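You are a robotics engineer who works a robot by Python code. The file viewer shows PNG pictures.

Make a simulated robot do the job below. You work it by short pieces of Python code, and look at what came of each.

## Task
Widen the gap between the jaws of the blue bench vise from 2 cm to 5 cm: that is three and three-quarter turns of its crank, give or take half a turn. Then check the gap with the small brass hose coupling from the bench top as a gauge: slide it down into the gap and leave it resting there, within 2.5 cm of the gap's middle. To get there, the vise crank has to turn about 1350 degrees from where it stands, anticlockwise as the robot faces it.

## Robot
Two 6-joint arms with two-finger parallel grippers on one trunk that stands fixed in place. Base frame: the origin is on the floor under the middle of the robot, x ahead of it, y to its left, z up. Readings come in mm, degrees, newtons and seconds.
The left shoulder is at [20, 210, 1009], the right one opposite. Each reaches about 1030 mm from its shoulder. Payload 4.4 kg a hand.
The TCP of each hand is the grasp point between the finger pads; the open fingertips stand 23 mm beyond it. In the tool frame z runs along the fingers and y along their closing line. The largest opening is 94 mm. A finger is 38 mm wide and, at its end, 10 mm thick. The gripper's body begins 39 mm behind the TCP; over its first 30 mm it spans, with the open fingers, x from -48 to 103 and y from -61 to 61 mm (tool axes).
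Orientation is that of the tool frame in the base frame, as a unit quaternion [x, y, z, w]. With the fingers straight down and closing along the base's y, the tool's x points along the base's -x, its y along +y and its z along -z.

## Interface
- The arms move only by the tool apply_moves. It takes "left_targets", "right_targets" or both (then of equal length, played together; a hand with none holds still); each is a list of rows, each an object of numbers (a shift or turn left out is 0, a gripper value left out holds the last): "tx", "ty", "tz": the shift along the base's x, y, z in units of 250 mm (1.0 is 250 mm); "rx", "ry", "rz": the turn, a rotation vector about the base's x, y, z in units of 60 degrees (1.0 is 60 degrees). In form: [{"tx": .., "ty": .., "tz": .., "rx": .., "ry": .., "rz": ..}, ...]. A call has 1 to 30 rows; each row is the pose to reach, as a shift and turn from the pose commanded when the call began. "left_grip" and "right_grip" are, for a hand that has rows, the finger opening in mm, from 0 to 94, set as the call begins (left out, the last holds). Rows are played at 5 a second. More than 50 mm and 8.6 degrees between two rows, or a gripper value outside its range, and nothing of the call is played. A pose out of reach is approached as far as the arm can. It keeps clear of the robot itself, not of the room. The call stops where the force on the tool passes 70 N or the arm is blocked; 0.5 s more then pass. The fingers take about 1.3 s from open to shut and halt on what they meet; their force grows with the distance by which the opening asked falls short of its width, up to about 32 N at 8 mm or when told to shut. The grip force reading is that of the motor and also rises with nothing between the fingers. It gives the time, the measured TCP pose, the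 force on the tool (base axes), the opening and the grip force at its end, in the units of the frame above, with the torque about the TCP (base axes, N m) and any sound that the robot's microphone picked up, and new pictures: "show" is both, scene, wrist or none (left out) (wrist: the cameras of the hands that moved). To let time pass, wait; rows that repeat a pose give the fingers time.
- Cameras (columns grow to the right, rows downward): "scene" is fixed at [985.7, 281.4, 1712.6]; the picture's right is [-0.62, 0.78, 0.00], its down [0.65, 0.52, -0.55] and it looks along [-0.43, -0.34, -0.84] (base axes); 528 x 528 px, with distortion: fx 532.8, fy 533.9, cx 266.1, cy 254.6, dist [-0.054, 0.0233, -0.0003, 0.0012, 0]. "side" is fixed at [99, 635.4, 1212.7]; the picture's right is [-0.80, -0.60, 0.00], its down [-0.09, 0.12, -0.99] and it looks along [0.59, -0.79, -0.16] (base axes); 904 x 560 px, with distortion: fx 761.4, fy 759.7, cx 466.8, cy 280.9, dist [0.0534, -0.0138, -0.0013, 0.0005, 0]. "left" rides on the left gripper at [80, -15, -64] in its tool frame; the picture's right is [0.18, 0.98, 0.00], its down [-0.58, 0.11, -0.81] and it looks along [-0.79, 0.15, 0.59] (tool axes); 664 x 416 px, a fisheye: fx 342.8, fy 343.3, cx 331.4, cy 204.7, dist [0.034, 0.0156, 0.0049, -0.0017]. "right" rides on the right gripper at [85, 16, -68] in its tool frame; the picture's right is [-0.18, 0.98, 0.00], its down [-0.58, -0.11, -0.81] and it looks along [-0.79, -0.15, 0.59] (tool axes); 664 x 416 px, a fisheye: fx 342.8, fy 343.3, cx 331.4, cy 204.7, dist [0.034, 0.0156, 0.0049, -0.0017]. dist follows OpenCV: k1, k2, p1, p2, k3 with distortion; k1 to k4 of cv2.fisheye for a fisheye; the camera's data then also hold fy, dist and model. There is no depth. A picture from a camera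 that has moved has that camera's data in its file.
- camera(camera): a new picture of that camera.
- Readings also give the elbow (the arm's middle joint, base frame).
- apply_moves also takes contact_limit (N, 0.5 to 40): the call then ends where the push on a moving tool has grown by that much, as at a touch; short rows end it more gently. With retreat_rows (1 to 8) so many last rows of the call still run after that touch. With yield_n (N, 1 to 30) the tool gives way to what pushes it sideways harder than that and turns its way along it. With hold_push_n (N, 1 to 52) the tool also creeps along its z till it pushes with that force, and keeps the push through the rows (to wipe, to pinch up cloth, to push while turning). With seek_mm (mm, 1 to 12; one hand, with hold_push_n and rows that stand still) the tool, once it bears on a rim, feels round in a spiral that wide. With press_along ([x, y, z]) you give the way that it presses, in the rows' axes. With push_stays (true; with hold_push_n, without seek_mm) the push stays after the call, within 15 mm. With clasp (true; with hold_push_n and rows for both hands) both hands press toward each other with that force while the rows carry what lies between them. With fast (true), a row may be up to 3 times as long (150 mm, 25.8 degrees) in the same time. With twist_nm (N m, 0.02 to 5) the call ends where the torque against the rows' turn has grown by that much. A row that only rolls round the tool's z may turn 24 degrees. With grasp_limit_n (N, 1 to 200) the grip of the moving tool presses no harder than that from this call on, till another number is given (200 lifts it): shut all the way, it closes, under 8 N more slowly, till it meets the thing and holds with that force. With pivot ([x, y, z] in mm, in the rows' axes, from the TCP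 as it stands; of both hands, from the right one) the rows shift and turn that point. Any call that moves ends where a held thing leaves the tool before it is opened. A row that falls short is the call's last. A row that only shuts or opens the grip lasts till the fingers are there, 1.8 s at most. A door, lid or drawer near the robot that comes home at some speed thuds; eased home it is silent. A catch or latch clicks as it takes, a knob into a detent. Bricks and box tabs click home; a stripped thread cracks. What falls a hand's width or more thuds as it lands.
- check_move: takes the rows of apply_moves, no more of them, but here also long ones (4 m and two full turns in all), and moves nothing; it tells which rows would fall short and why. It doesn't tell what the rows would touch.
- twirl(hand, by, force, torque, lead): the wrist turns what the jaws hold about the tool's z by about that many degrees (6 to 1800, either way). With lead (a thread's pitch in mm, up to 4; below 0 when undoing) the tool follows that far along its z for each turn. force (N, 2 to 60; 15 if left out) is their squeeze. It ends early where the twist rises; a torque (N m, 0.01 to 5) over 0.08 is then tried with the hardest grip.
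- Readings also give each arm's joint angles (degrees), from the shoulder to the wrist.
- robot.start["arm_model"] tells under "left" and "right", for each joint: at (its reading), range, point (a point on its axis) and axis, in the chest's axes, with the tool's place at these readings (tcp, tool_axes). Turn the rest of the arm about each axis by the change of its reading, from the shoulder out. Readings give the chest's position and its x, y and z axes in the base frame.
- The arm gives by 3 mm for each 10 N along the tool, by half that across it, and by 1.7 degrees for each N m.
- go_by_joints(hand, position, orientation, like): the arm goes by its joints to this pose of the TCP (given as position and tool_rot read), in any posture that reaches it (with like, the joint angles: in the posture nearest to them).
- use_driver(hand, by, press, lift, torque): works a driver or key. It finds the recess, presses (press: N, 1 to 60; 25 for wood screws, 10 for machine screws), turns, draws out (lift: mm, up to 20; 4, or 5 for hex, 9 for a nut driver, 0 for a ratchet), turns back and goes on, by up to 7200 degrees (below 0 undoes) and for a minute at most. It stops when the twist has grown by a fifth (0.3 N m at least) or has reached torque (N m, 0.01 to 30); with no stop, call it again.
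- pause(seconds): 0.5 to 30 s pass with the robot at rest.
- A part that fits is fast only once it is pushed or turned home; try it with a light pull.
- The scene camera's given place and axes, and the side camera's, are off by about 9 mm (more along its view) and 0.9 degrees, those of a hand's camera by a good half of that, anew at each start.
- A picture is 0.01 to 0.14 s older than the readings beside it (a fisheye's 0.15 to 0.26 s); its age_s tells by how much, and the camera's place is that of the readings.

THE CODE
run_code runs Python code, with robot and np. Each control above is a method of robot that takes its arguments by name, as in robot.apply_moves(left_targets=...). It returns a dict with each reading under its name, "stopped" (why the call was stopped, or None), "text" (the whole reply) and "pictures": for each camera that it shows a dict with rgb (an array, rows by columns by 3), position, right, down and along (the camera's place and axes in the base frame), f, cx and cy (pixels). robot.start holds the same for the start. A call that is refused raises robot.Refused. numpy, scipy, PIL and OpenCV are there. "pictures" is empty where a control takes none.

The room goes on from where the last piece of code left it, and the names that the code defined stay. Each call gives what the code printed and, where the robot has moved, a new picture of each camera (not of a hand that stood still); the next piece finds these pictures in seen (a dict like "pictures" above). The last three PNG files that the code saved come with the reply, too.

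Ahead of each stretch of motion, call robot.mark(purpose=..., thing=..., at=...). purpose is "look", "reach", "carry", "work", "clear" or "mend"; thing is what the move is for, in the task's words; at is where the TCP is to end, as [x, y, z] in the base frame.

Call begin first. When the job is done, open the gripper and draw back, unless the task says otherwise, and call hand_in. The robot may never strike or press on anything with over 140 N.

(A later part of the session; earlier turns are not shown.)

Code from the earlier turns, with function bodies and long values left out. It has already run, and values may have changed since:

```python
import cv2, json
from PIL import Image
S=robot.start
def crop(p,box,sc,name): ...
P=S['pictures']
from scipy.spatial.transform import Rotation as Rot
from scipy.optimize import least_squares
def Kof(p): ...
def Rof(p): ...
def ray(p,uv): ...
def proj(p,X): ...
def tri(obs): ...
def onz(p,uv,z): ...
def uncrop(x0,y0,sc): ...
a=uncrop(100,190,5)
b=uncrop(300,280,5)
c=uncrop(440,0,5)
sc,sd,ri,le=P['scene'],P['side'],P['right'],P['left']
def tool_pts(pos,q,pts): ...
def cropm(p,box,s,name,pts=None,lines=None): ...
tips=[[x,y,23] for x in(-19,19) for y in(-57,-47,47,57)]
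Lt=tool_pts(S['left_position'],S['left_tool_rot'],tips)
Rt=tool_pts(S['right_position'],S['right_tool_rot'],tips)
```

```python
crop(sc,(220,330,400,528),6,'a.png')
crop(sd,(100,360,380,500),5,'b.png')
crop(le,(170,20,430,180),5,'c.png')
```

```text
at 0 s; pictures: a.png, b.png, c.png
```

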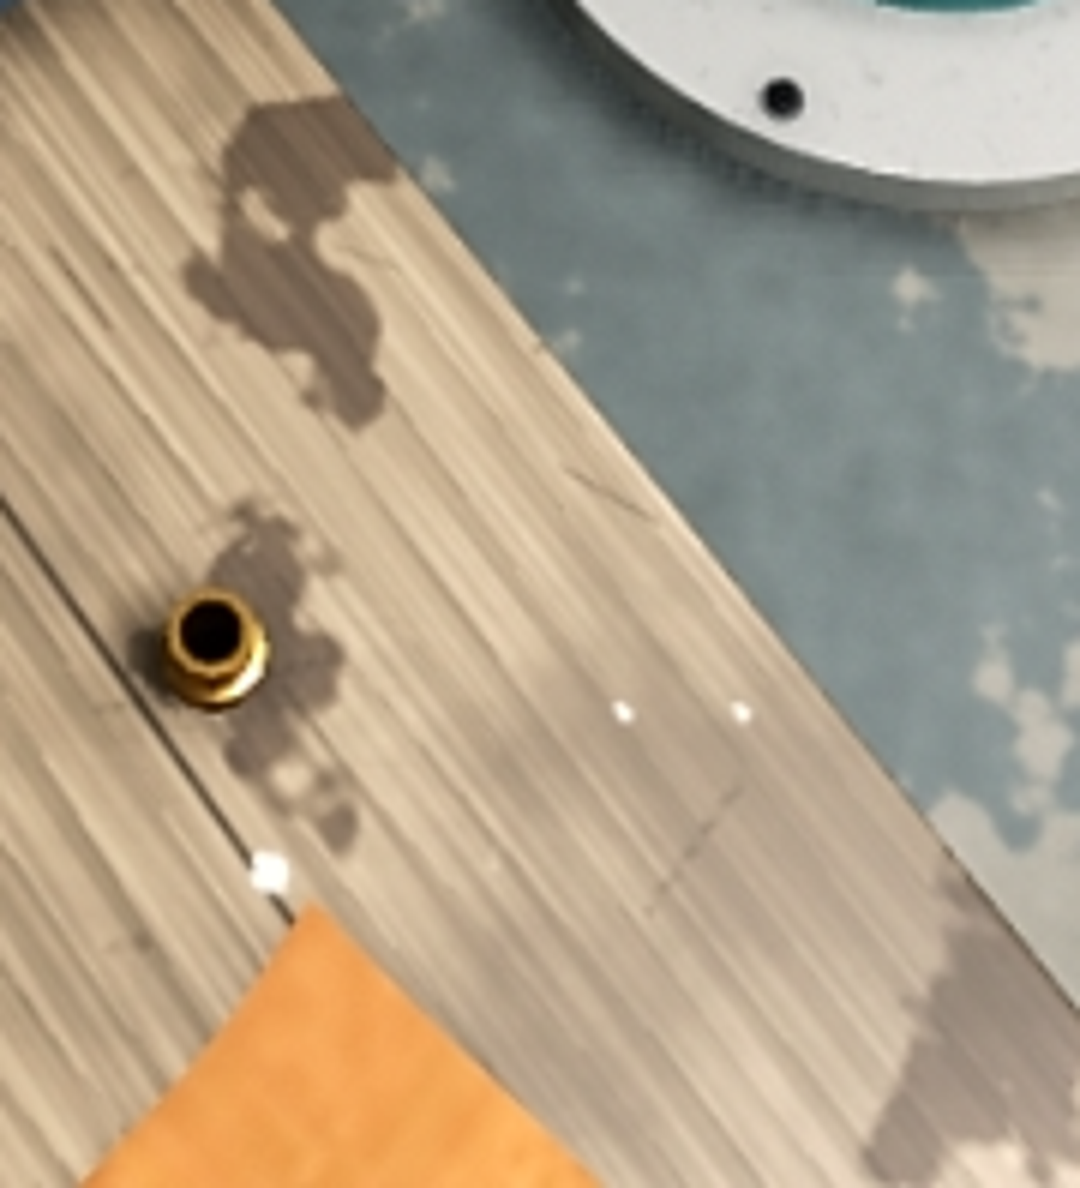

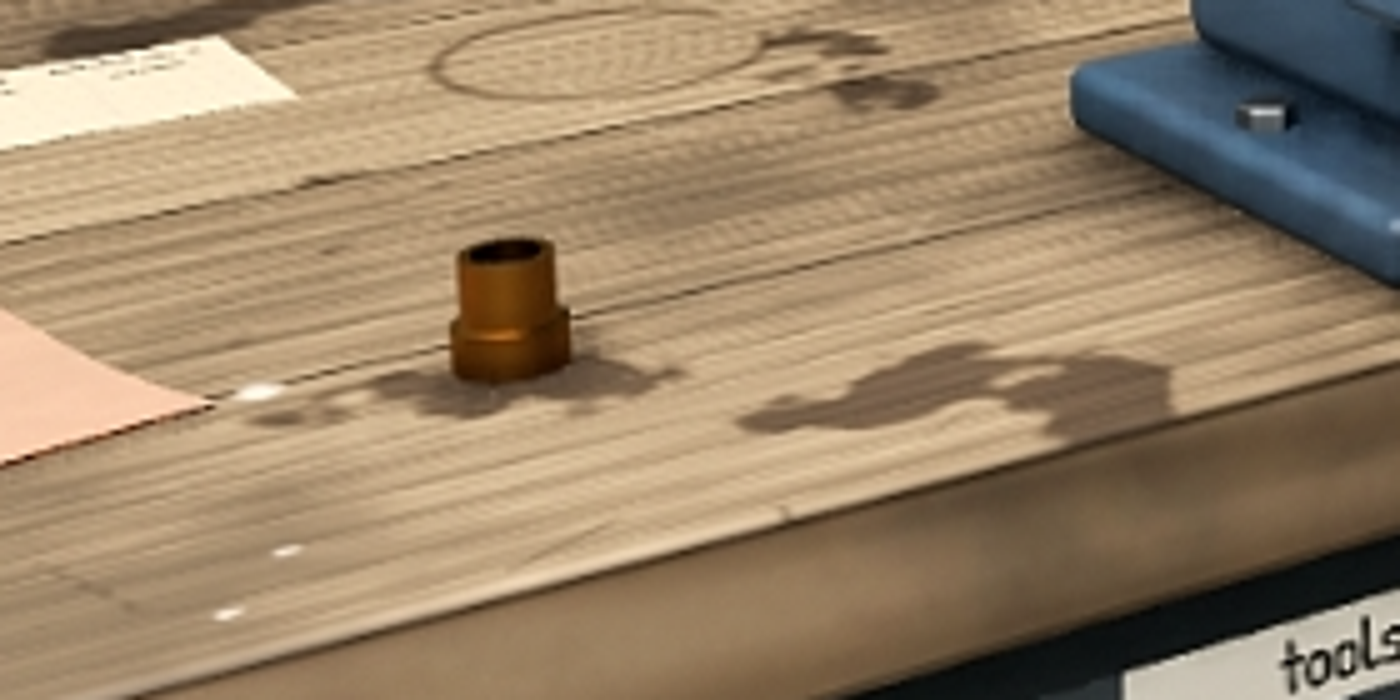

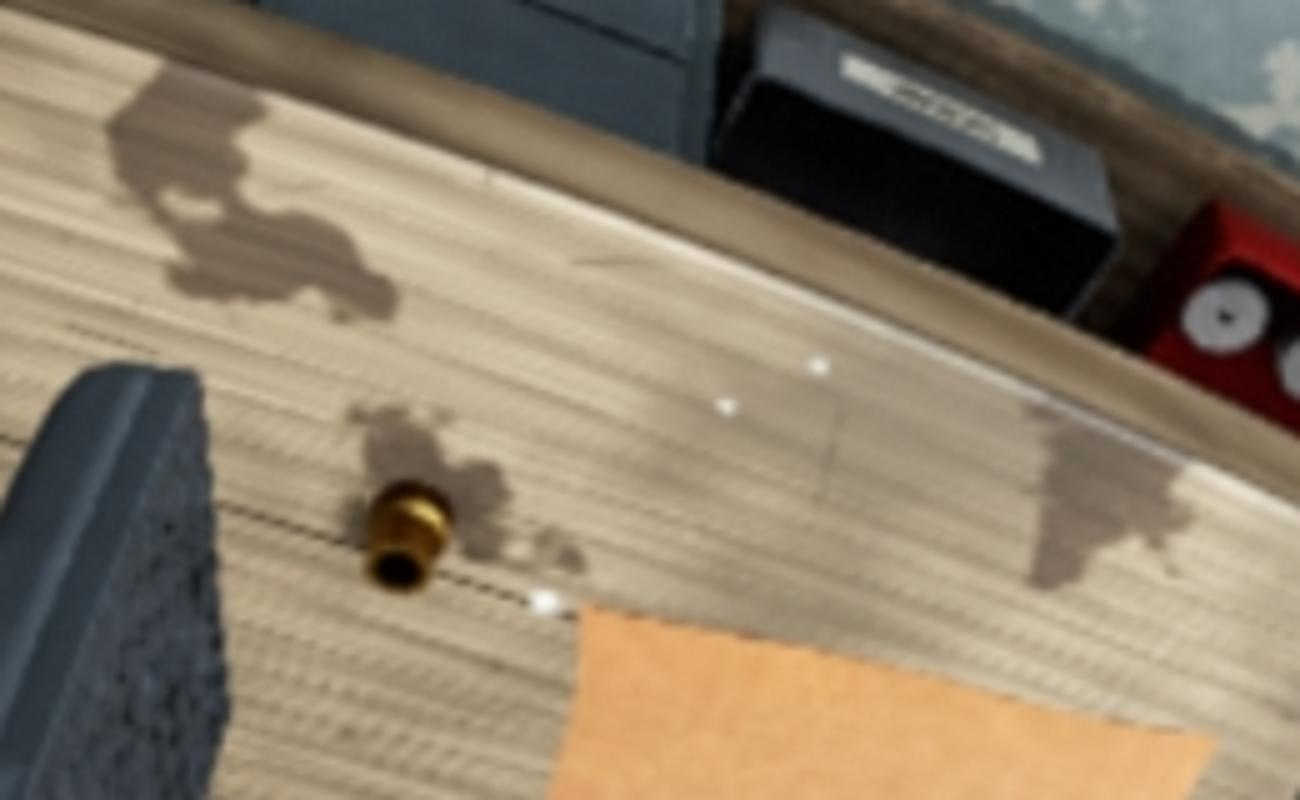

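```python
a2=uncrop(220,330,6);b2=uncrop(100,360,5);l2=uncrop(170,20,5);l1=uncrop(0,0,4)
views={'sc':(sc,'scene'),'sd':(sd,'side'),'ri':(ri,'right'),'le':(le,'left')}
feat={
'knob_end':{'sc':a(1042,358),'sd':b(745,615)},
'hub_end':{'sc':a(833,273),'sd':b(885,510),'ri':c(838,62)},
'bar_free':{'sc':a(675,150),'sd':b(1103,440),'ri':c(518,15)},
'bar_knob':{'sc':a(928,445),'sd':b(577,558),'ri':c(1058,207)},
'mp+':{'sc':a(708,403),'sd':b(468,172),'ri':c(988,645),'le':l1(361,303)},
'fp+':{'sc':a(632,450),'sd':b(407,155),'ri':c(910,738),'le':l1(366,385)},
'mp-':{'sc':a(517,171),'sd':b(843,118),'ri':c(607,570),'le':l1(17,208)},
'fp-':{'sd':b(778,100),'ri':c(540,674),'le':l1(33,295)},
'bolt':{'sc':a(443,731),'sd':b(264,506),'le':l1(501,372)},
'cpl_top':{'sc':a2(211,630),'sd':b2(505,251),'le':l2(398,569),'ri':c(974,753)},
'w1':{'sc':a2(270,872),'sd':b2(258,392),'le':l2(545,602)},
'w2':{'sc':a2(624,712),'sd':b2(287,551),'le':l2(727,406)},
'w3':{'sc':a2(742,712),'sd':b2(229,614),'le':l2(819,365)},
'paper':{'sc':a2(312,900),'sd':b2(217,404),'le':l2(582,605),'ri':c(1012,747)},
'hole':{'sc':a2(265,215),'sd':b2(1015,376),'le':l2(190,206)},
'nick':{'sc':a2(541,347),'sd':b2(787,512),'le':l2(488,177)},
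'corner':{'sc':a(337,88),'sd':(565.5,383)},
}
s1=uncrop(180,50,6);s2=uncrop(570,110,9);c1=uncrop(370,170,7);c2=uncrop(90,0,9);r3=uncrop(100,60,2);l3=uncrop(80,60,2)
PL=(S['left_position'],S['left_tool_rot']);PR=(S['right_position'],S['right_tool_rot'])
known=[('sd',PL,(1,47),s1(412,765)),('sd',PL,(-1,-47),s1(805,745)),('sd',PL,(1,-47),s1(980,748)),
('sd',PR,(1,47),s2(452,745)),('sd',PR,(-1,57),s2(180,742)),('sd',PR,(-1,-47),s2(512,716)),('sd',PR,(1,-57),s2(767,718)),
('sc',PL,(-1,-47),c1(146,472)),('sc',PL,(-1,47),c1(655,780)),
('sc',PR,(-1,-47),c2(368,597)),('sc',PR,(1,-47),c2(512,497)),('sc',PR,(-1,57),c2(782,833)),
('ri',PR,(1,-47),r3(204,149)),('ri',PR,(-1,-47),r3(282,272)),('ri',PR,(1,47),r3(773,62)),('ri',PR,(-1,47),r3(747,212)),
('le',PL,(1,-47),l3(259,68)),('le',PL,(-1,-47),l3(272,205)),('le',PL,(1,47),l3(757,145)),('le',PL,(-1,47),l3(690,260))]
cams=['scene','side','right','left']
def corr(p,d):
    q=dict(p);R=Rof(p);q['position']=np.array(p['position'])+R.T@d[:3]
    R2=Rot.from_rotvec(np.radians(d[3:])).as_matrix()@R
    q['right'],q['down'],q['along']=R2;return q
def bundle(extra=None):
    names=list(feat)
    X0=np.array([tri([(views[v][0],uv) for v,uv in feat[n].items()])[0] for n in names])
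    def res(x,show=False):
        D={k:x[6*i:6*i+6] for i,k in enumerate(cams)};w,zt=x[24:26];X=dict(zip(names,x[26:].reshape(-1,3)))
        V={v:corr(p,D[k]) for v,(p,k) in views.items()};r=[]
        for k in cams:
            s=1 if k in('scene','side') else .6
            r+=list(D[k]/(np.array([5,5,8,.55,.55,.55])*s))
        r+=[(w-18.5)/1,(zt-23)/.7]
        for n in names:
            for v,uv in feat[n].items():
                e=proj(V[v],X[n])[0]-uv;r+=list(e/.6)
                if show and np.abs(e).max()>1:print(n,v,e.round(1))
        for v,PP,(sx,y),uv in known:
            e=proj(V[v],tool_pts(*PP,[sx*w,y,zt]))[0]-uv;r+=list(e/(1.0 if views[v][1] in('scene','side') else 2.5))
            if show:print('k',v,e.round(1))
        zs=np.array([X[n][2] for n in('w1','w2','w3','hole')]);r+=list((zs-zs.mean())/.3)
        if extra:r+=extra(X)
        return (D,X,V) if show else np.array(r)
    o=least_squares(res,np.r_[np.zeros(24),18.5,23,X0.ravel()],loss='soft_l1')
    D,X,V=res(o.x,True);print(o.cost,o.x[24:26])
    for k in D:print(k,D[k].round(2))
    for n in X:print(n,X[n].round(1))
    return D,X,V
D,X,V=bundle()
```

```text
hub_end sc [-1.1  0.7]
bar_knob sc [1.8 0.1]
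hole sd [ 1.6 -0.1]
k sd [ 0.7 -0.2]
k sd [-0.7 -0.1]
k sd [-0.1  0.1]
k sd [0.4 0.1]
k sd [ 0.4 -0. ]
k sd [-0.1 -0.4]
k sd [-0.1 -0.2]
k sc [1.1 0.3]
k sc [-0.2 -0.9]
k sc [-0.1 -0.2]
k sc [ 0.1 -0.1]
k sc [-0.  -0.1]
k ri [ 0.6 -1.4]
k ri [ 0.9 -0.2]
k ri [-1.6 -0.1]
k ri [-0.5  1.3]
k le [2.9 1.1]
k le [1.9 0.2]
k le [-1.9 -0.1]
k le [-1.9 -1.3]
26.362723058321876 [18.0330063  22.93890228]
scene [6.08 1.95 2.85 0.14 0.33 0.15]
side [-3.000e-01  2.300e-01  1.372e+01  5.800e-01  2.200e-01 -1.000e-02]
right [-3.67 -2.57  5.58  0.1   0.46 -0.34]
left [  0.65   1.57 -18.99  -0.35   0.32   0.2 ]
knob_end [568.1  40.1 959.9]
hub_end [587.6 -35.7 960. ]
bar_free [ 579.3 -111.   960.3]
bar_knob [617.9  34.4 961.5]
mp+ [ 682.2   -4.3 1029.8]
fp+ [ 708.7  -12.  1029.3]
mp- [ 654.4 -109.1 1029. ]
fp- [ 680.3 -116.4 1029.5]
bolt [783.5 -36.8 925. ]
cpl_top [836.9 145.7 926.8]
w1 [867.8 187.9 900. ]
w2 [784.  232.3 900. ]
w3 [765.9 255.1 900. ]
paper [866.2 199.  901.1]
hole [739.4  83.  900. ]
nick [721.7 161.1 899.1]
corner [ 604.7 -266.5  898. ]
at 0 s; pictures: none, as the robot has not moved
```

```python
yaw=np.radians(-15.1)
U=np.array([np.cos(yaw),np.sin(yaw),0]);Vv=np.array([-np.sin(yaw),np.cos(yaw),0]);Z=np.array([0,0,1.])
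B=np.array([U,Vv,Z])
for n in X:print(n,(B@X[n]).round(1))
AM=S['arm_model'];CH=np.array(S['chest position'])
def fk(h,q):
    m=AM[h];R=np.eye(3);t=np.zeros(3);pts=[]
    for i in range(7):
        p=np.array(m['point'][i]);ax=np.array(m['axis'][i]);pts.append(R@p+t+CH)
        if np.linalg.norm(ax)<.5:continue
        Ri=Rot.from_rotvec(ax/np.linalg.norm(ax)*np.radians(q[i]-m['at'][i])).as_matrix()
        t=t+R@(p-Ri@p);R=R@Ri
    return R@np.array(m['tcp'])+t+CH,R@np.array(m['tool_axes']).T,np.array(pts)
def ik(h,pos,Rm,q0):
    idx=[0,1,3,4,5,6]
    def f(x):
        q=np.zeros(7);q[idx]=x;p,R,_=fk(h,q)
        return np.r_[p-pos,Rot.from_matrix(R@Rm.T).as_rotvec()*300]
    o=least_squares(f,np.array(q0)[idx]);q=np.zeros(7);q[idx]=o.x;return q,o.cost
def Rtool(tilt): # tilt below horizontal
    t=np.radians(tilt);z=U*np.cos(t)-Z*np.sin(t);y=Vv;return np.array([np.cross(y,z),y,z]).T
def W(u,v,z):return U*u+Vv*v+Z*z
for h in('right','left'):
  for tilt in(0,20,35,50):
    q=np.array(S[h+'_joint angles']);p0=np.array(S[h+'_position']);R0=Rot.from_quat(S[h+'_tool_rot'])
    rv=(Rot.from_matrix(Rtool(tilt))*R0.inv()).as_rotvec()
    for s in np.linspace(0,1,10):q,_=ik(h,p0+(W(553,186,960)-p0)*s,(Rot.from_rotvec(rv*s)*R0).as_matrix(),q)
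    Q=[]
    for th in np.arange(0,1351,45):
        t=np.radians(th);q,cst=ik(h,W(553-th/45,118+68*np.cos(t),960-68*np.sin(t)),Rtool(tilt),q);Q.append(q)
    Q=np.array(Q);print(h,tilt,Q.min(0).round(),Q.max(0).round(),fk(h,q)[2][3].round())
```

```text
knob_end [538.  186.7 959.9]
hub_end [576.6 118.6 960. ]
bar_free [588.2  43.7 960.3]
bar_knob [587.6 194.1 961.5]
mp+ [ 659.7  173.5 1029.8]
fp+ [ 687.3  173.1 1029.3]
mp- [ 660.3   65.1 1029. ]
fp- [ 687.1   64.8 1029.5]
bolt [766.  168.6 925. ]
cpl_top [770.  358.7 926.8]
w1 [788.9 407.4 900. ]
w2 [696.4 428.5 900. ]
w3 [673.  445.8 900. ]
paper [784.4 417.8 901.1]
hole [692.2 272.7 900. ]
nick [654.8 343.5 899.1]
corner [653.3 -99.8 898. ]
right 0 [ -29.   43.    0.  129. -154.   96.  161.] [ -11.   61.    0.  147. -136.  113.  171.] [ 334. -175. 1355.]
right 20 [ -32.   34.    0.  130. -146.   72.  155.] [ -14.   53.    0.  147. -127.   86.  168.] [ 287. -196. 1394.]
right 35 [ -33.   29.    0.  128. -139.   55.  145.] [ -15.   48.    0.  145. -115.   66.  162.] [ 260. -210. 1412.]
right 50 [ -34.   27.    0.  125. -126.   41.  127.] [-16.  45.   0. 142. -97.  48. 152.] [ 244. -216. 1421.]
left 0 [ -24.   41.    0.  131. -190.   82.  159.] [  -4.   61.    0.  139. -171.  100.  162.] [ 343.  227. 1348.]
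left 20 [ -26.   33.    0.  133. -180.   55.  156.] [  -8.   52.    0.  138. -160.   75.  161.] [ 293.  241. 1389.]
left 35 [ -28.   30.    0.  131. -170.   37.  145.] [ -10.   47.    0.  136. -147.   54.  156.] [ 266.  246. 1406.]
left 50 [ -31.   28.    0.  128. -153.   23.  119.] [ -13.   44.    0.  133. -119.   36.  145.] [ 249.  238. 1417.]
at 0 s; pictures: none, as the robot has not moved
```

```python
cmd={h:[np.array(S[h+'_position'],float),Rot.from_quat(S[h+'_tool_rot'])] for h in('left','right')}
def rows(h,poses):
    p0,R0=cmd[h];out=[]
    for p,R in poses:
        d=(np.array(p)-p0)/250;r=np.degrees((R*R0.inv()).as_rotvec())/60
        out.append(dict(zip(('tx','ty','tz','rx','ry','rz'),map(float,np.r_[d,r]))))
    return out
def ease(n):
    s=np.arange(1,n+1)/n;return s*s*(3-2*s)
def line(h,p,R=None,n=10):
    p0,R0=cmd[h];R=R0 if R is None else R;rv=(R*R0.inv()).as_rotvec()
    return [(p0+(np.array(p)-p0)*s,Rot.from_rotvec(rv*s)*R0) for s in ease(n)]
def rep(h,r):
    print('t',r['t'],'stop',r['stopped'],'uvz',(B@np.array(r[h+'_position'])).round(1),'F',(B@np.array(r[h+'_ft_force'])).round(1),'T',(B@np.array(r[h+'_wrist_torque'])).round(2),'w',r[h+'_grip_width'],r[h+'_grip_force'],'q',r[h+'_joint angles'],[(k,r[k]) for k in r if 'sound' in k])
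def go(h,poses,**kw):
    r=robot.apply_moves(**{h+'_targets':rows(h,poses)},**kw)
    if r['stopped']:cmd[h]=[np.array(r[h+'_position'],float),Rot.from_quat(r[h+'_tool_rot'])]
    else:cmd[h]=[np.array(poses[-1][0],float),poses[-1][1]]
    rep(h,r);return r
RC=Rot.from_matrix(Rtool(35));zt=RC.as_matrix()[:,2]
G=W(548,186.7,960);pre=G-55*zt
path=line('right',pre,RC,18)
print(robot.check_move(right_targets=rows('right',path))['text'])
circ=[(pre,RC),(G,RC)]+[(W(548-th/45,118.6+68*np.cos(np.radians(th)),960-68*np.sin(np.radians(th))),RC) for th in np.arange(50,1351,50)]
print(robot.check_move(right_targets=rows('right',circ))['text'])
q=np.array(S['right_joint angles'])
for p,R in path:
    q,_=ik('right',p,R.as_matrix(),q);print(q.round(),(B@p).round())
```

```text
every row is in reach
every row is in reach
[-12.  14.   0. 100. -21.  72.  20.] [ 596. -138. 1184.]
[-13.  13.   0. 102. -22.  69.  22.] [ 594. -129. 1179.]
[-15.  13.   0. 104. -23.  66.  25.] [ 590. -116. 1171.]
[-16.  13.   0. 108. -25.  61.  30.] [ 585.  -99. 1161.]
[-18.  13.   0. 111. -29.  56.  36.] [ 579.  -79. 1149.]
[-20.  13.   0. 116. -34.  50.  44.] [ 573.  -56. 1135.]
[-23.  14.   0. 120. -42.  45.  54.] [ 565.  -31. 1120.]
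[-24.  15.   0. 125. -52.  40.  68.] [ 558.   -4. 1105.]
[-26.  17.   0. 129. -65.  37.  83.] [ 550.   23. 1089.]
[-27.  20.   0. 132. -79.  37. 100.] [ 542.   50. 1072.]
[-28.  23.   0. 134. -91.  39. 114.] [ 535.   77. 1057.]
[ -29.   26.    0.  134. -100.   42.  125.] [ 527.  102. 1042.]
[ -31.   29.    0.  135. -106.   46.  134.] [ 521.  125. 1028.]
[ -33.   33.    0.  134. -110.   50.  141.] [ 515.  145. 1016.]
[ -34.   36.    0.  134. -112.   54.  145.] [ 510.  162. 1006.]
[ -35.   38.    0.  133. -113.   57.  148.] [506. 175. 998.]
[ -36.   39.    0.  133. -113.   59.  150.] [504. 184. 993.]
[ -36.   40.    0.  133. -114.   59.  151.] [503. 187. 992.]
at 0 s; pictures: scene, side
```

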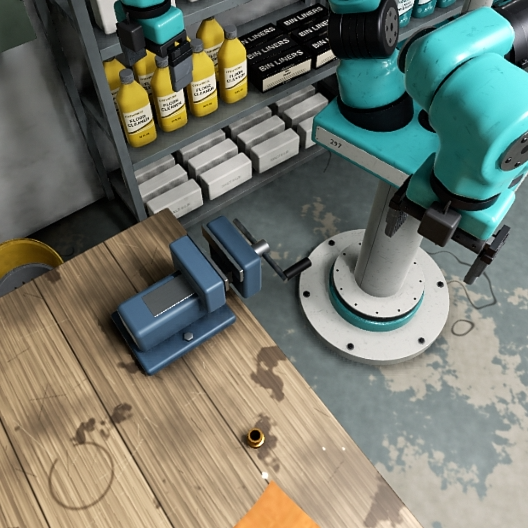

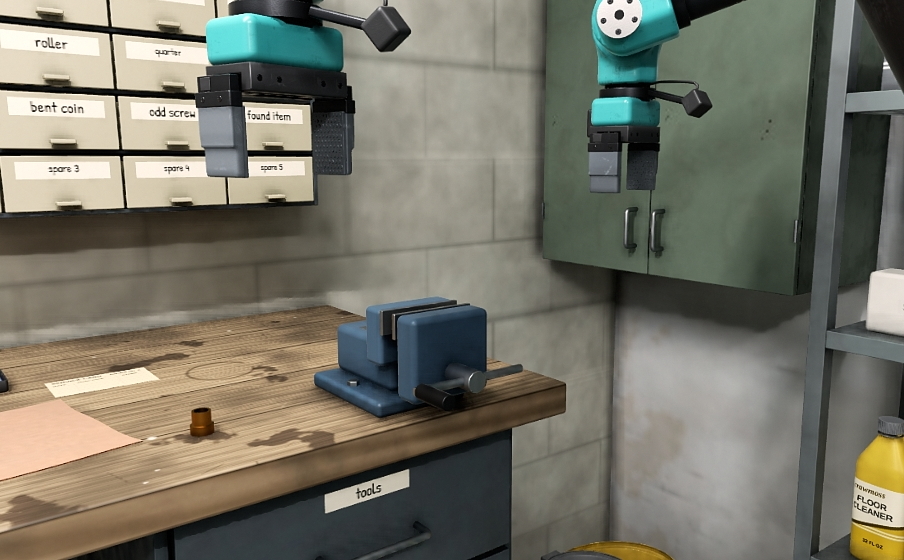

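```python
robot.mark(purpose='reach',thing='vise crank',at=G.round(1).tolist())
r=go('right',path,right_grip=50)
print(r['text'])
```

```text
t 3.9 stop None uvz [502.3 186.1 990.3] F [0.3 0.1 0.2] T [-0.02 -0.01 -0.01] w 49.7 0.2 q [-35.9, 39.9, 0.0, 132.9, -113.7, 58.8, 150.5] []
t: 3.9
left_position: [590.5, 221.6, 1216.0]
left_tool_rot: [0.0, 1.0, 0.0, 0.0]
left_ft_force: [0.7, -0.2, -0.3]
left_wrist_torque: [-0.01, 0.02, -0.02]
left_grip_width: 94.1
left_grip_force: 0.0
left_joint angles: [-18.5, 21.2, 0.0, 87.2, -19.4, 78.9, 23.5]
left_elbow: [215.8, 289.8, 1429.5]
right_position: [533.4, 48.8, 990.3]
right_tool_rot: [0.117, 0.88, -0.061, 0.455]
right_ft_force: [0.3, 0.0, 0.2]
right_wrist_torque: [-0.02, 0.0, -0.01]
right_grip_width: 49.7
right_grip_force: 0.2
right_joint angles: [-35.9, 39.9, 0.0, 132.9, -113.7, 58.8, 150.5]
right_elbow: [287.5, -141.7, 1386.2]
right joints allow a turn about the tool's z of: [20.0, -320.0]
chest position: [0.1, 0.3, 1008.4]
chest axes: [[1.0, 0.0, -0.0001], [0.0, 1.0, -0.0001], [0.0001, 0.0001, 1.0]]
at 4 s; pictures: scene, right, side
```

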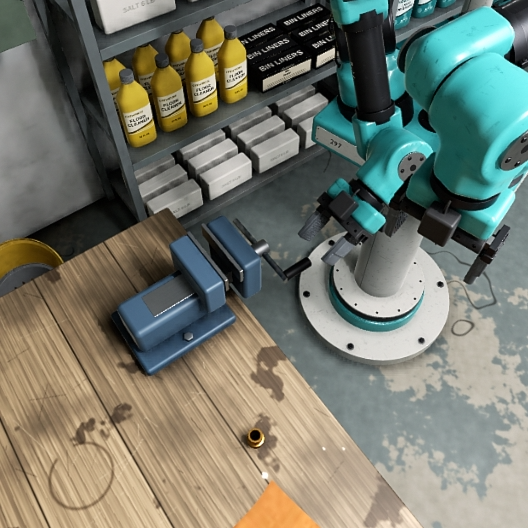

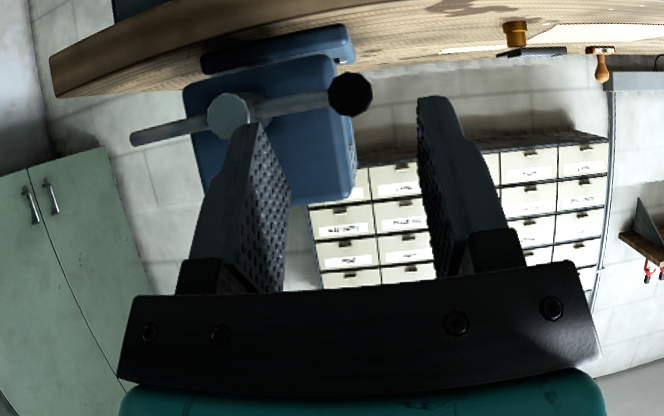

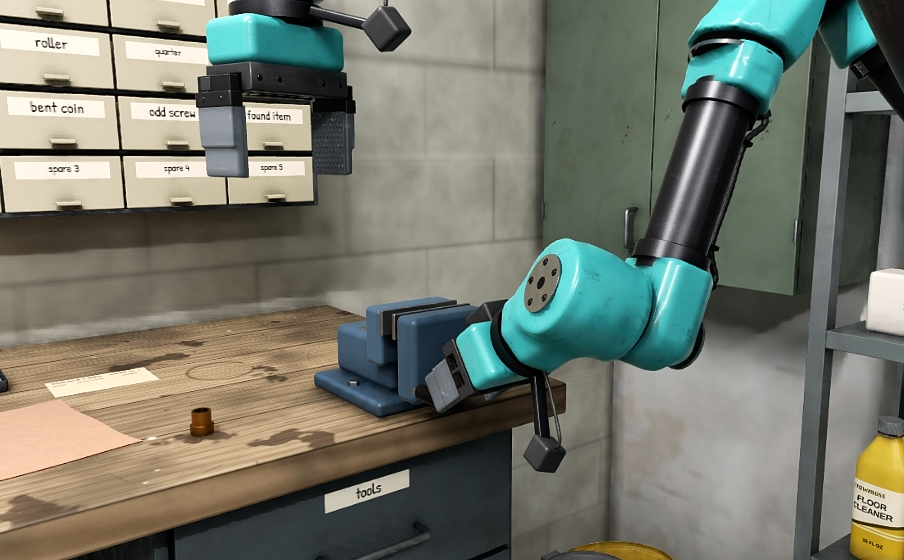

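```python
seen1=dict(seen);r1=r
ri2=seen['right'];q2=corr(ri2,D['right'])
def circ_u(u,v,z,r):return np.array([W(u,v+r*np.cos(t),z+r*np.sin(t)) for t in np.linspace(0,2*np.pi,40)])
cropm(q2,(120,40,390,215),5,'a.png',[X[n] for n in('knob_end','hub_end','bar_free')],[circ_u(538,186.7,960,9),circ_u(576.6,118.6,960,12.5)])
cropm(q2,(480,5,550,60),12,'b.png',[X['cpl_top']])
tp=tool_pts(r['right_position'],r['right_tool_rot'],[[x,y,23] for x in(-18,18) for y in(-24.85,24.85)])
cropm(corr(seen['scene'],D['scene']),(225,195,375,300),8,'c.png',np.r_[tp,[X[n] for n in('knob_end','hub_end','bar_free','bar_knob')]],[circ_u(538,186.7,960,9),circ_u(576.6,118.6,960,12.5)])
```

```text
at 4 s; pictures: a.png, b.png, c.png
```

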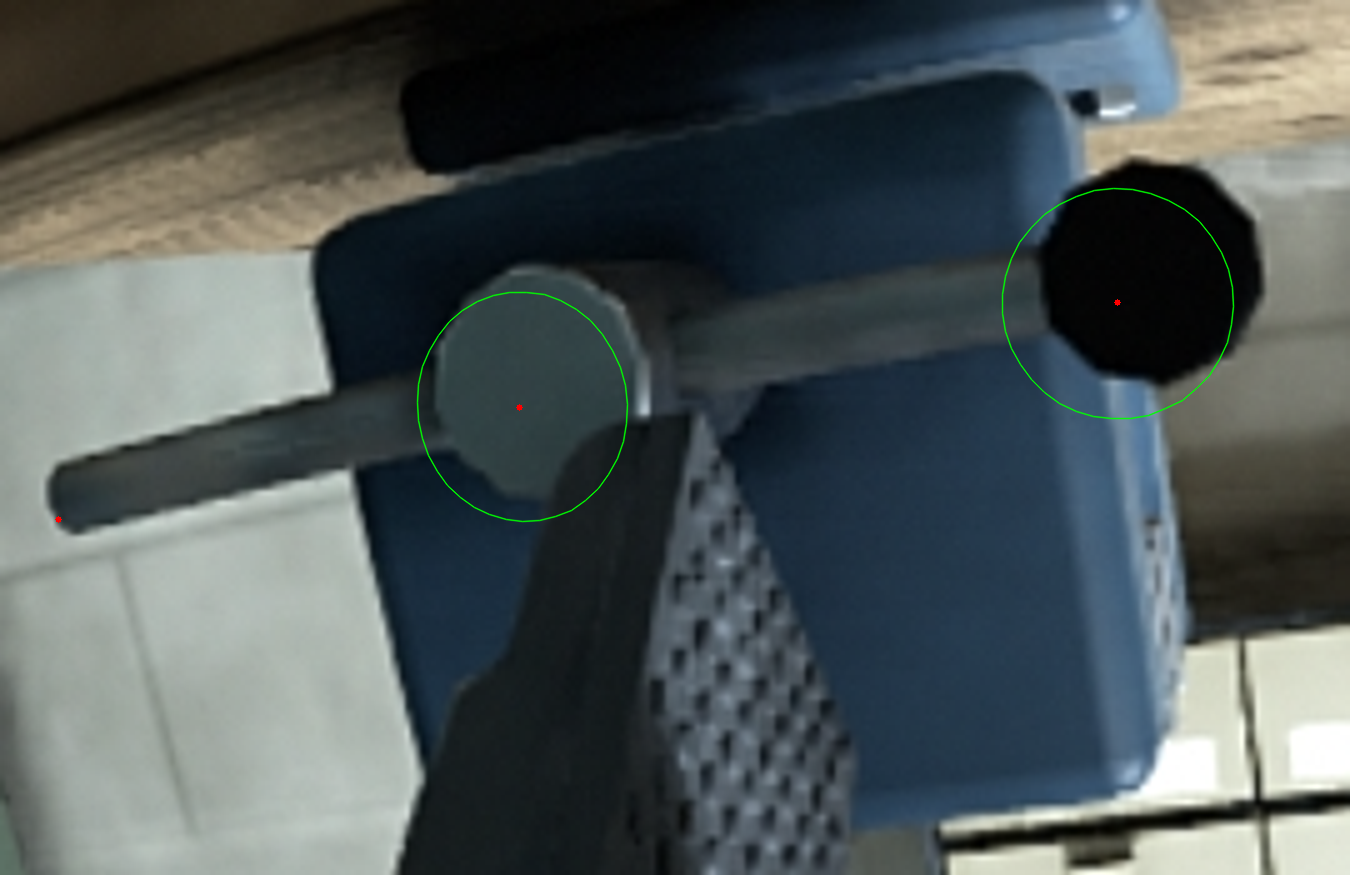

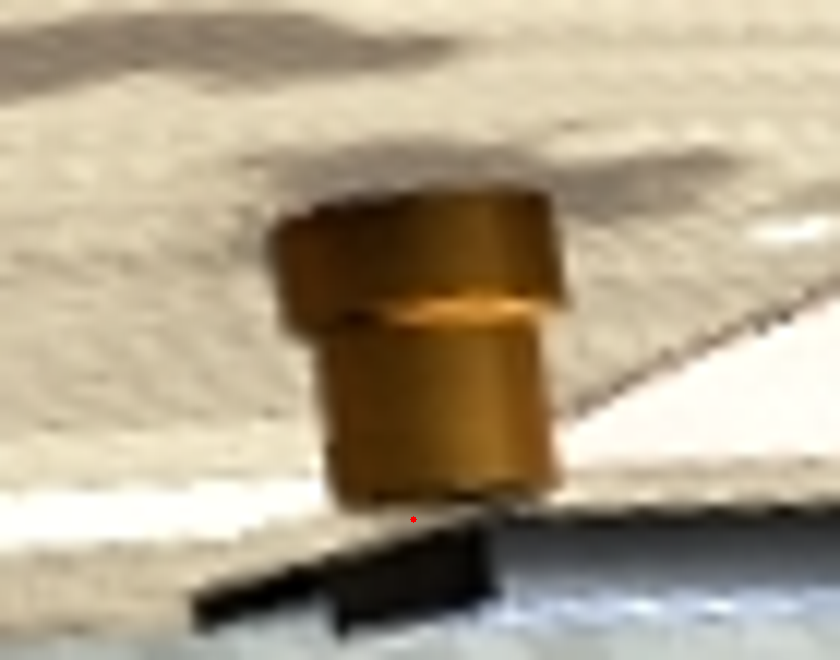

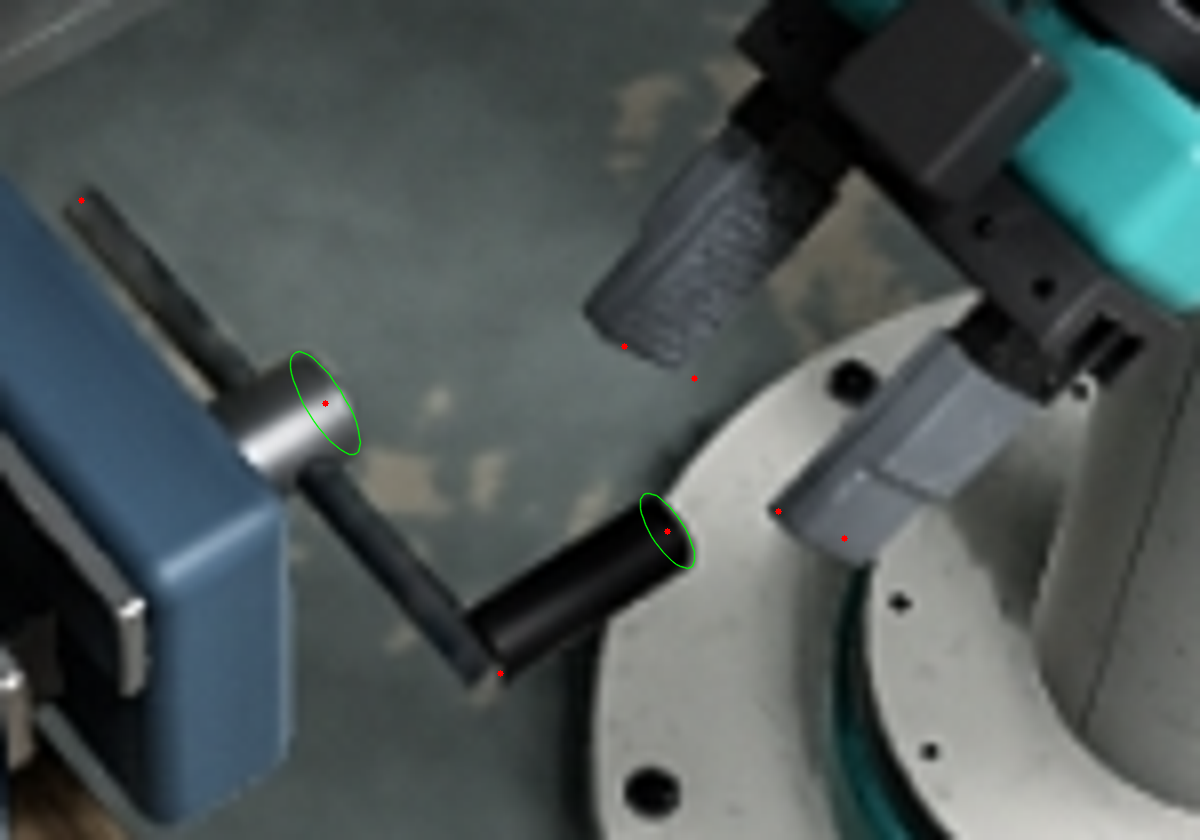

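```python
views['ri2']=(ri2,'right');h2=uncrop(120,40,5);h3=uncrop(480,5,12);c3=uncrop(225,195,8)
feat['knob_end']['ri2']=h2(1152,272);feat['hub_end']['ri2']=h2(540,382);feat['bar_free']['ri2']=h2(66,498);feat['cpl_top']['ri2']=h3(445,492)
feat['bolt']['ri2']=h2(1104,115);feat['corner']['ri2']=(55,98)
feat['bar_knob']['sc']=c3(487,677)
PR2=(r1['right_position'],r1['right_tool_rot'])
known+=[('ri2',PR2,(1,-24.85),h2(703,413)),('ri2',PR2,(-1,-24.85),h2(855,745)),('ri2',PR2,(1,24.85),(417.5,97.5)),('sc',PR2,(-1,24.85),c3(769,511))]
D,X,V=bundle()
for n in X:print(n,(B@X[n]).round(1))
```

```text
hub_end sc [-1.2  1.2]
bar_knob sc [ 1.2 -0.2]
hole sd [ 1.6 -0.1]
k sd [ 1.8 -0.4]
k sd [ 0.1 -0.2]
k sd [ 0.4 -0.1]
k sd [ 0.5 -0.3]
k sd [ 0.5 -0.3]
k sd [ 0.1 -0.6]
k sd [ 0.1 -0.6]
k sc [0.5 0. ]
k sc [-1.6 -1.4]
k sc [ 0.2 -0.6]
k sc [ 0.3 -0.5]
k sc [ 0.2 -0.4]
k ri [ 3.2 -3.4]
k ri [ 2.9 -1.9]
k ri [-0.3 -1.3]
k ri [ 0.6 -0. ]
k le [2.6 1.2]
k le [ 1.3 -0.1]
k le [-4.  -0.2]
k le [-3.8 -1.8]
k ri2 [ 2.2 -0.7]
k ri2 [2.1 0.9]
k ri2 [-0.7  0.8]
k sc [ 0.3 -0.7]
35.99701916762757 [18.08860606 23.33965759]
scene [ 2.66  1.16 -1.36  0.29  0.06  0.21]
side [ 2.84  3.07  9.03  0.46  0.47 -0.15]
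right [-4.43 -2.36  5.25  0.17  0.44 -0.28]
left [  0.42   1.21 -19.85  -0.22   0.02   0.19]
knob_end [567.9  42.5 958.1]
hub_end [588.4 -34.3 958.1]
bar_free [ 579.9 -110.6  958.4]
bar_knob [618.7  35.5 959.7]
mp+ [ 683.1   -3.4 1028.9]
fp+ [ 709.8  -11.1 1028.4]
mp- [ 655.5 -108.6 1027.8]
fp- [ 681.7 -115.9 1028.3]
bolt [784.9 -35.  924.2]
cpl_top [838.7 148.  925.2]
w1 [870.  190.3 898.5]
w2 [785.4 234.8 898.5]
w3 [767.1 257.7 898.4]
paper [868.3 201.4 899.6]
hole [740.6  84.8 898.5]
nick [722.8 163.  897.4]
corner [ 605.3 -264.9  897.1]
knob_end [537.3 188.9 958.1]
hub_end [577.1 120.2 958.1]
bar_free [588.7  44.3 958.4]
bar_knob [588.1 195.5 959.7]
mp+ [ 660.4  174.6 1028.9]
fp+ [ 688.2  174.2 1028.4]
mp- [ 661.2   65.9 1027.8]
fp- [ 688.3   65.7 1028.3]
bolt [766.9 170.7 924.2]
cpl_top [771.2 361.4 925.2]
w1 [790.3 410.3 898.5]
w2 [697.1 431.3 898.5]
w3 [673.5 448.6 898.4]
paper [785.8 420.7 899.6]
hole [692.9 274.8 898.5]
nick [655.4 345.7 897.4]
corner [653.4 -98.1 897.1]
at 4 s; pictures: none, as the robot has not moved
```

```python
G=W(548.5,189.2,958.8)
robot.mark(purpose='reach',thing='vise crank',at=G.round(1).tolist())
r=go('right',line('right',G,RC,6))
r=go('right',[(G,RC)],right_grip=0)
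```

```text
t 5.5 stop None uvz [548.4 188.8 959.9] F [-0.9 -1.  -0.6] T [ 0.01  0.01 -0.02] w 49.7 0.0 q [-30.5, 44.4, 0.0, 128.1, -119.1, 58.1, 150.6] []
t 6.5 stop None uvz [549.2 187.9 960.1] F [-1.3 -4.1 -0.1] T [-0.01 -0.09 -0.05] w 17.8 32.2 q [-30.5, 44.4, 0.0, 128.2, -119.0, 58.1, 150.6] []
at 7 s; pictures: scene, right, side
```

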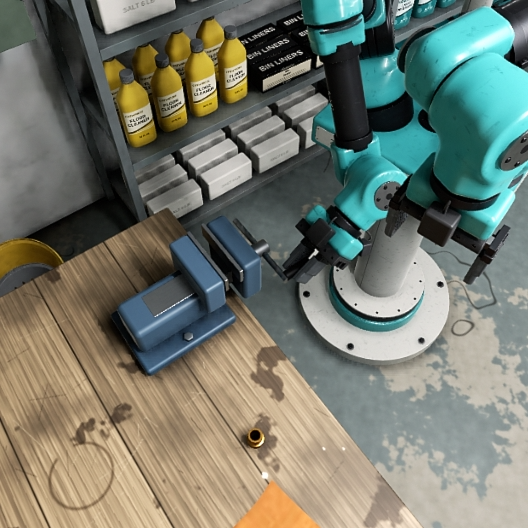

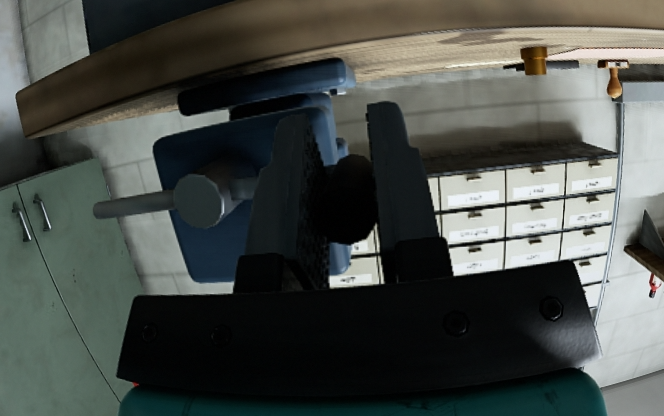

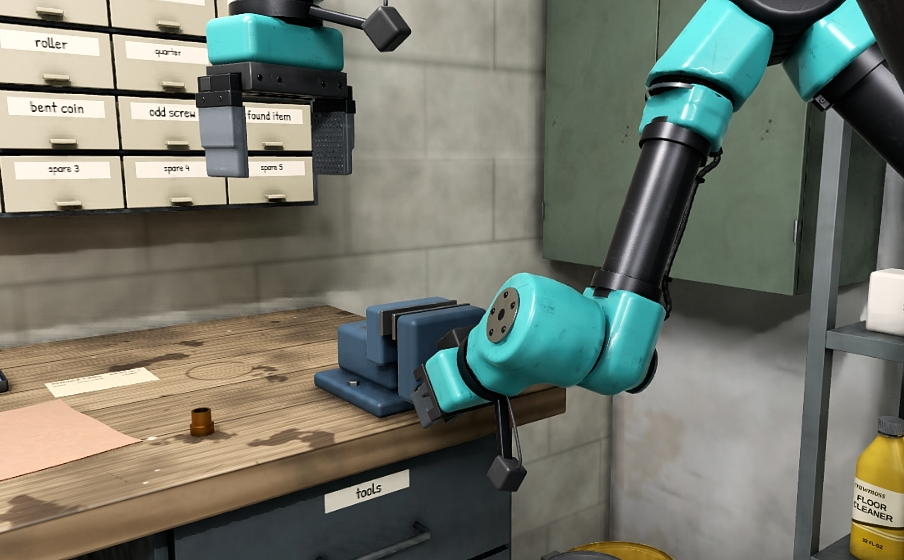

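```python
CV,CZ,RAD,U0,PITCH=119.8,959.0,68.5,548.5,8.0
def cp(th):
    t=np.radians(th);return (W(U0-PITCH*th/360,CV+RAD*np.cos(t),CZ-RAD*np.sin(t)),RC)
def angs(a0,a1,n):
    w=np.ones(n);w[0]=w[-1]=.35;w[1]=w[-2]=.75;return a0+(a1-a0)*np.cumsum(w)/w.sum()
k0=seen['right']
robot.mark(purpose='work',thing='vise crank',at=cp(90)[0].round(1).tolist())
r=go('right',[cp(t) for t in angs(0,90,11)])
print(r['text'])
```

```text
t 9.0 stop None uvz [546.3 121.2 888.8] F [-3.   4.7 -0.1] T [-0.22 -0.06  0.05] w 17.9 32.5 q [-20.7, 48.0, 0.0, 135.4, -133.6, 64.6, 160.3] []
t: 9.0
left_position: [590.7, 221.7, 1216.7]
left_tool_rot: [0.0, 1.0, 0.0, 0.0]
left_ft_force: [0.5, -1.0, -0.7]
left_wrist_torque: [0.0, 0.0, -0.01]
left_grip_width: 94.1
left_grip_force: 0.0
left_joint angles: [-18.5, 21.2, 0.0, 87.2, -19.3, 78.8, 23.5]
left_elbow: [214.2, 293.2, 1426.0]
right_position: [559.0, -25.3, 888.8]
right_tool_rot: [0.114, 0.88, -0.063, 0.457]
right_ft_force: [-1.7, 5.3, -0.1]
right_wrist_torque: [-0.23, 0.0, 0.05]
right_grip_width: 17.9
right_grip_force: 32.5
right_joint angles: [-20.7, 48.0, 0.0, 135.4, -133.6, 64.6, 160.3]
right_elbow: [372.8, -179.1, 1316.2]
right joints allow a turn about the tool's z of: [10.0, -330.0]
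chest position: [0.0, 0.4, 1008.4]
chest axes: [[1.0, 0.0, 0.0], [0.0, 1.0, -0.0001], [0.0, 0.0001, 1.0]]
at 9 s; pictures: scene, right, side
```

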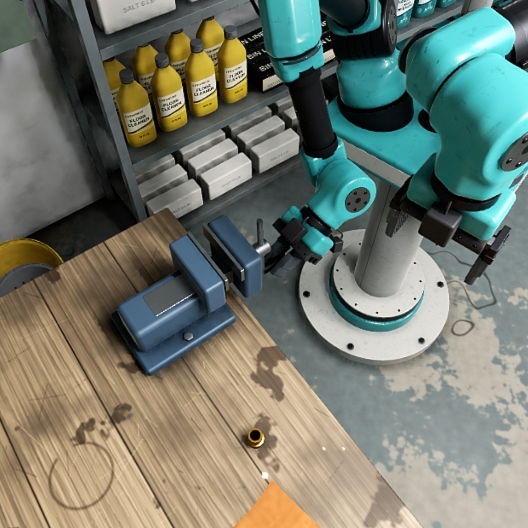

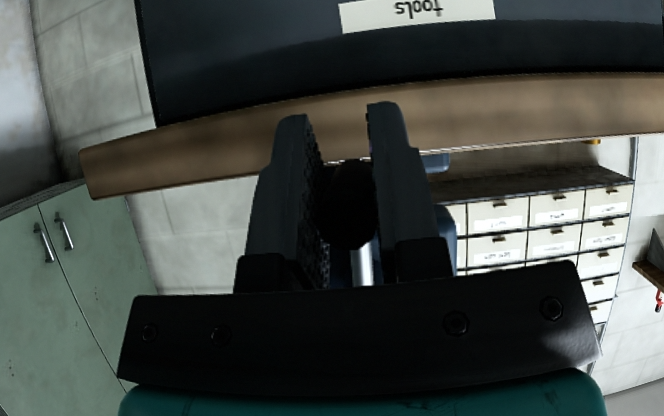

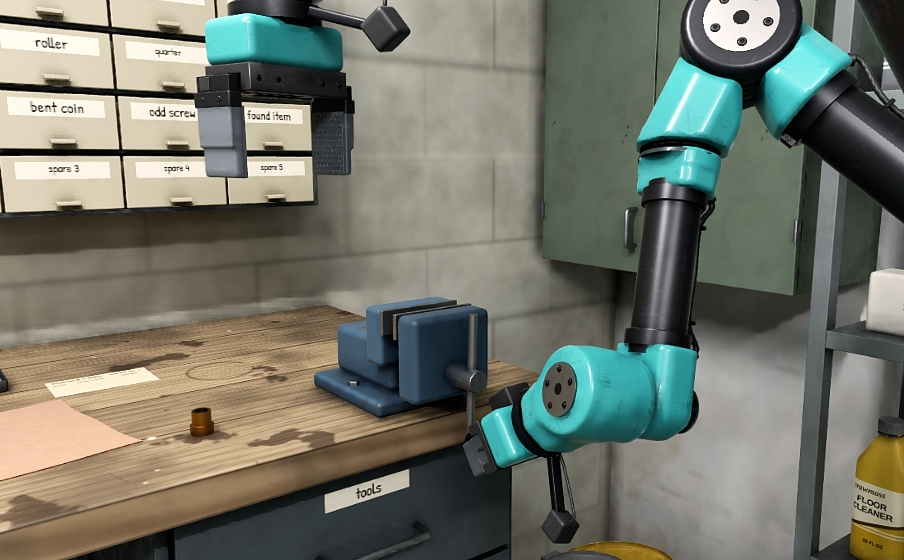

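```python
robot.mark(purpose='work',thing='vise crank',at=cp(450)[0].round(1).tolist())
r=go('right',[cp(t) for t in angs(90,450,30)])
```

```text
t 15.4 stop None uvz [537.7 119.9 888.9] F [-0.7  5.9 -2.6] T [-0.28  0.02 -0.14] w 17.6 31.4 q [-21.5, 48.0, 0.0, 136.3, -133.0, 65.0, 161.0] []
at 15 s; pictures: scene, right, side
```

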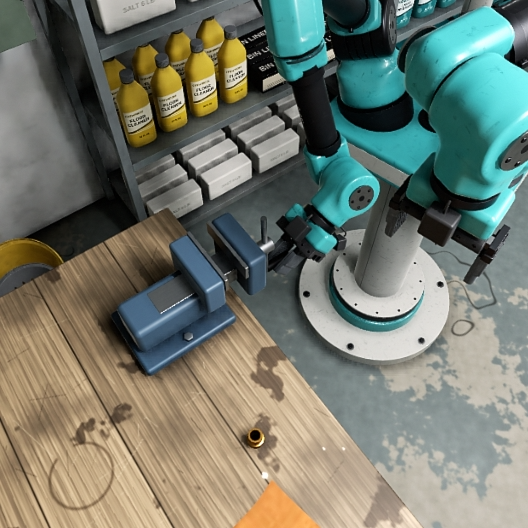

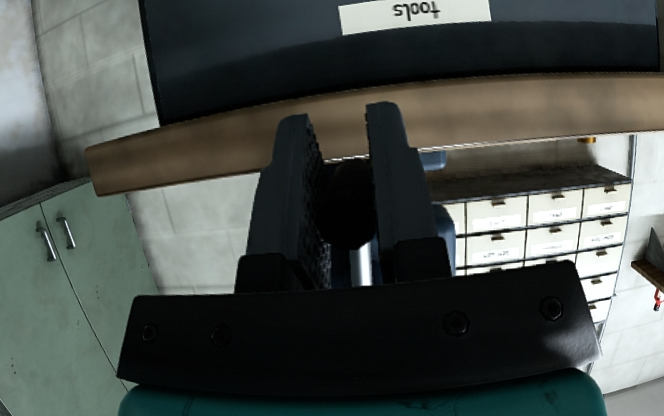

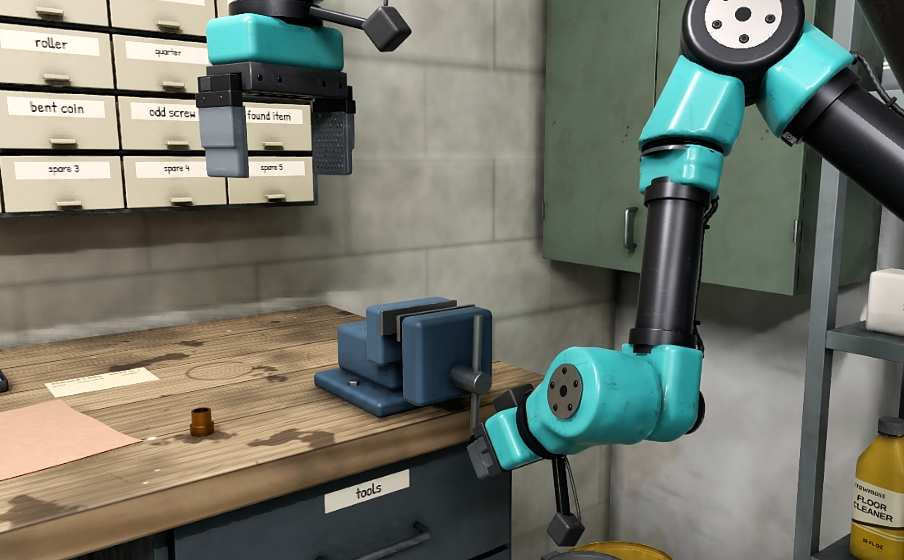

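```python
robot.mark(purpose='work',thing='vise crank',at=cp(1350)[0].round(1).tolist())
for a0,a1 in((450,900),(900,1350)):
    r=go('right',[cp(t) for t in angs(a0,a1,30)])
    if r['stopped'] or np.linalg.norm(r['right_ft_force'])>25 or r['right_grip_width']<15:print('halt at',a1);break
```

```text
t 21.6 stop None uvz [528.3  52.3 957.5] F [ 0.9  2.2 -4.7] T [-0.29 -0.02 -0.19] w 17.6 32.4 q [-17.5, 34.8, 0.0, 144.2, -135.2, 61.3, 156.8] []
t 27.9 stop None uvz [ 518.   117.9 1029.1] F [-4.  -2.6  4.3] T [-0.21 -0.05 -0.13] w 18.0 31.6 q [-30.5, 31.0, 0.0, 137.9, -117.0, 56.9, 146.6] []
at 28 s; pictures: scene, right, side
```

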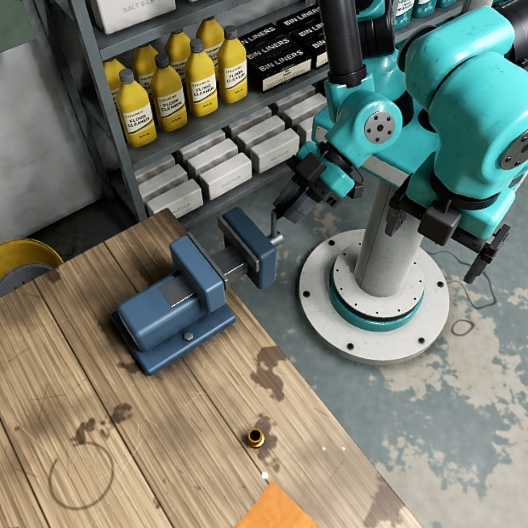

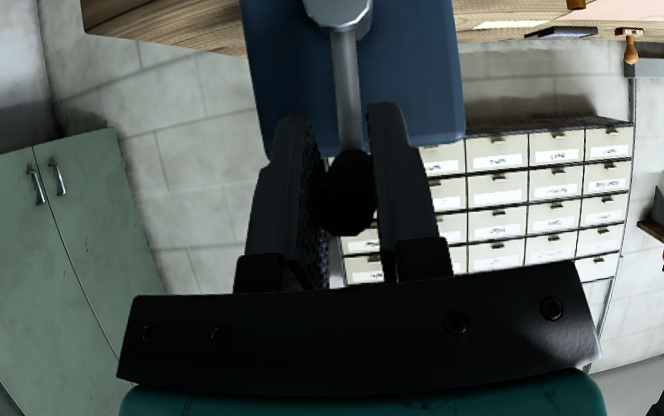

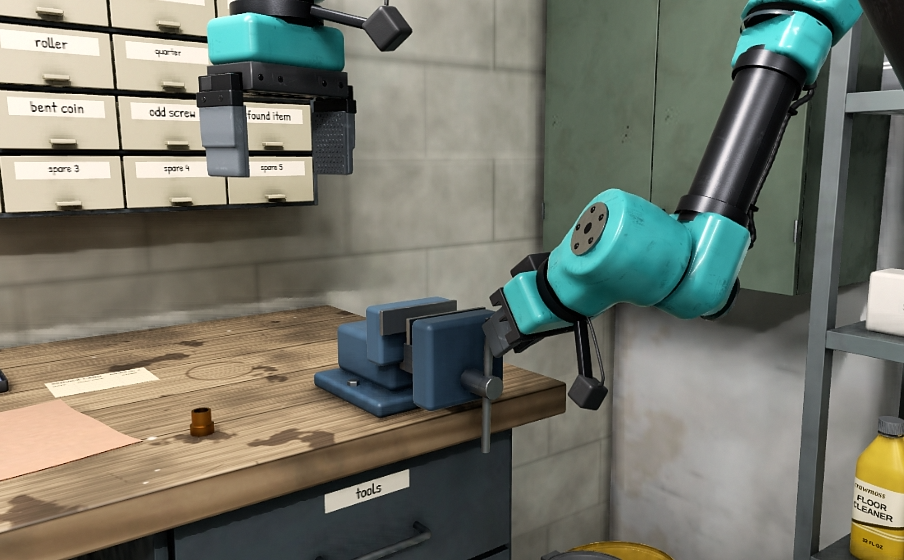

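```python
seen2=dict(seen)
sc2=corr(seen['scene'],D['scene']);sd2=corr(seen['side'],D['side'])
pts=[X['fp+'],X['fp-'],X['mp+']-30*U,X['mp-']-30*U]
cropm(sc2,(155,200,295,325),8,'a.png',pts)
cropm(sd2,(355,285,505,420),7,'b.png',pts)
g=dict(sd2);g['rgb']=(255*(sd2['rgb']/255.)**.5).astype(np.uint8)
cropm(g,(370,310,430,400),12,'c.png')
```

```text
at 28 s; pictures: a.png, b.png, c.png
```

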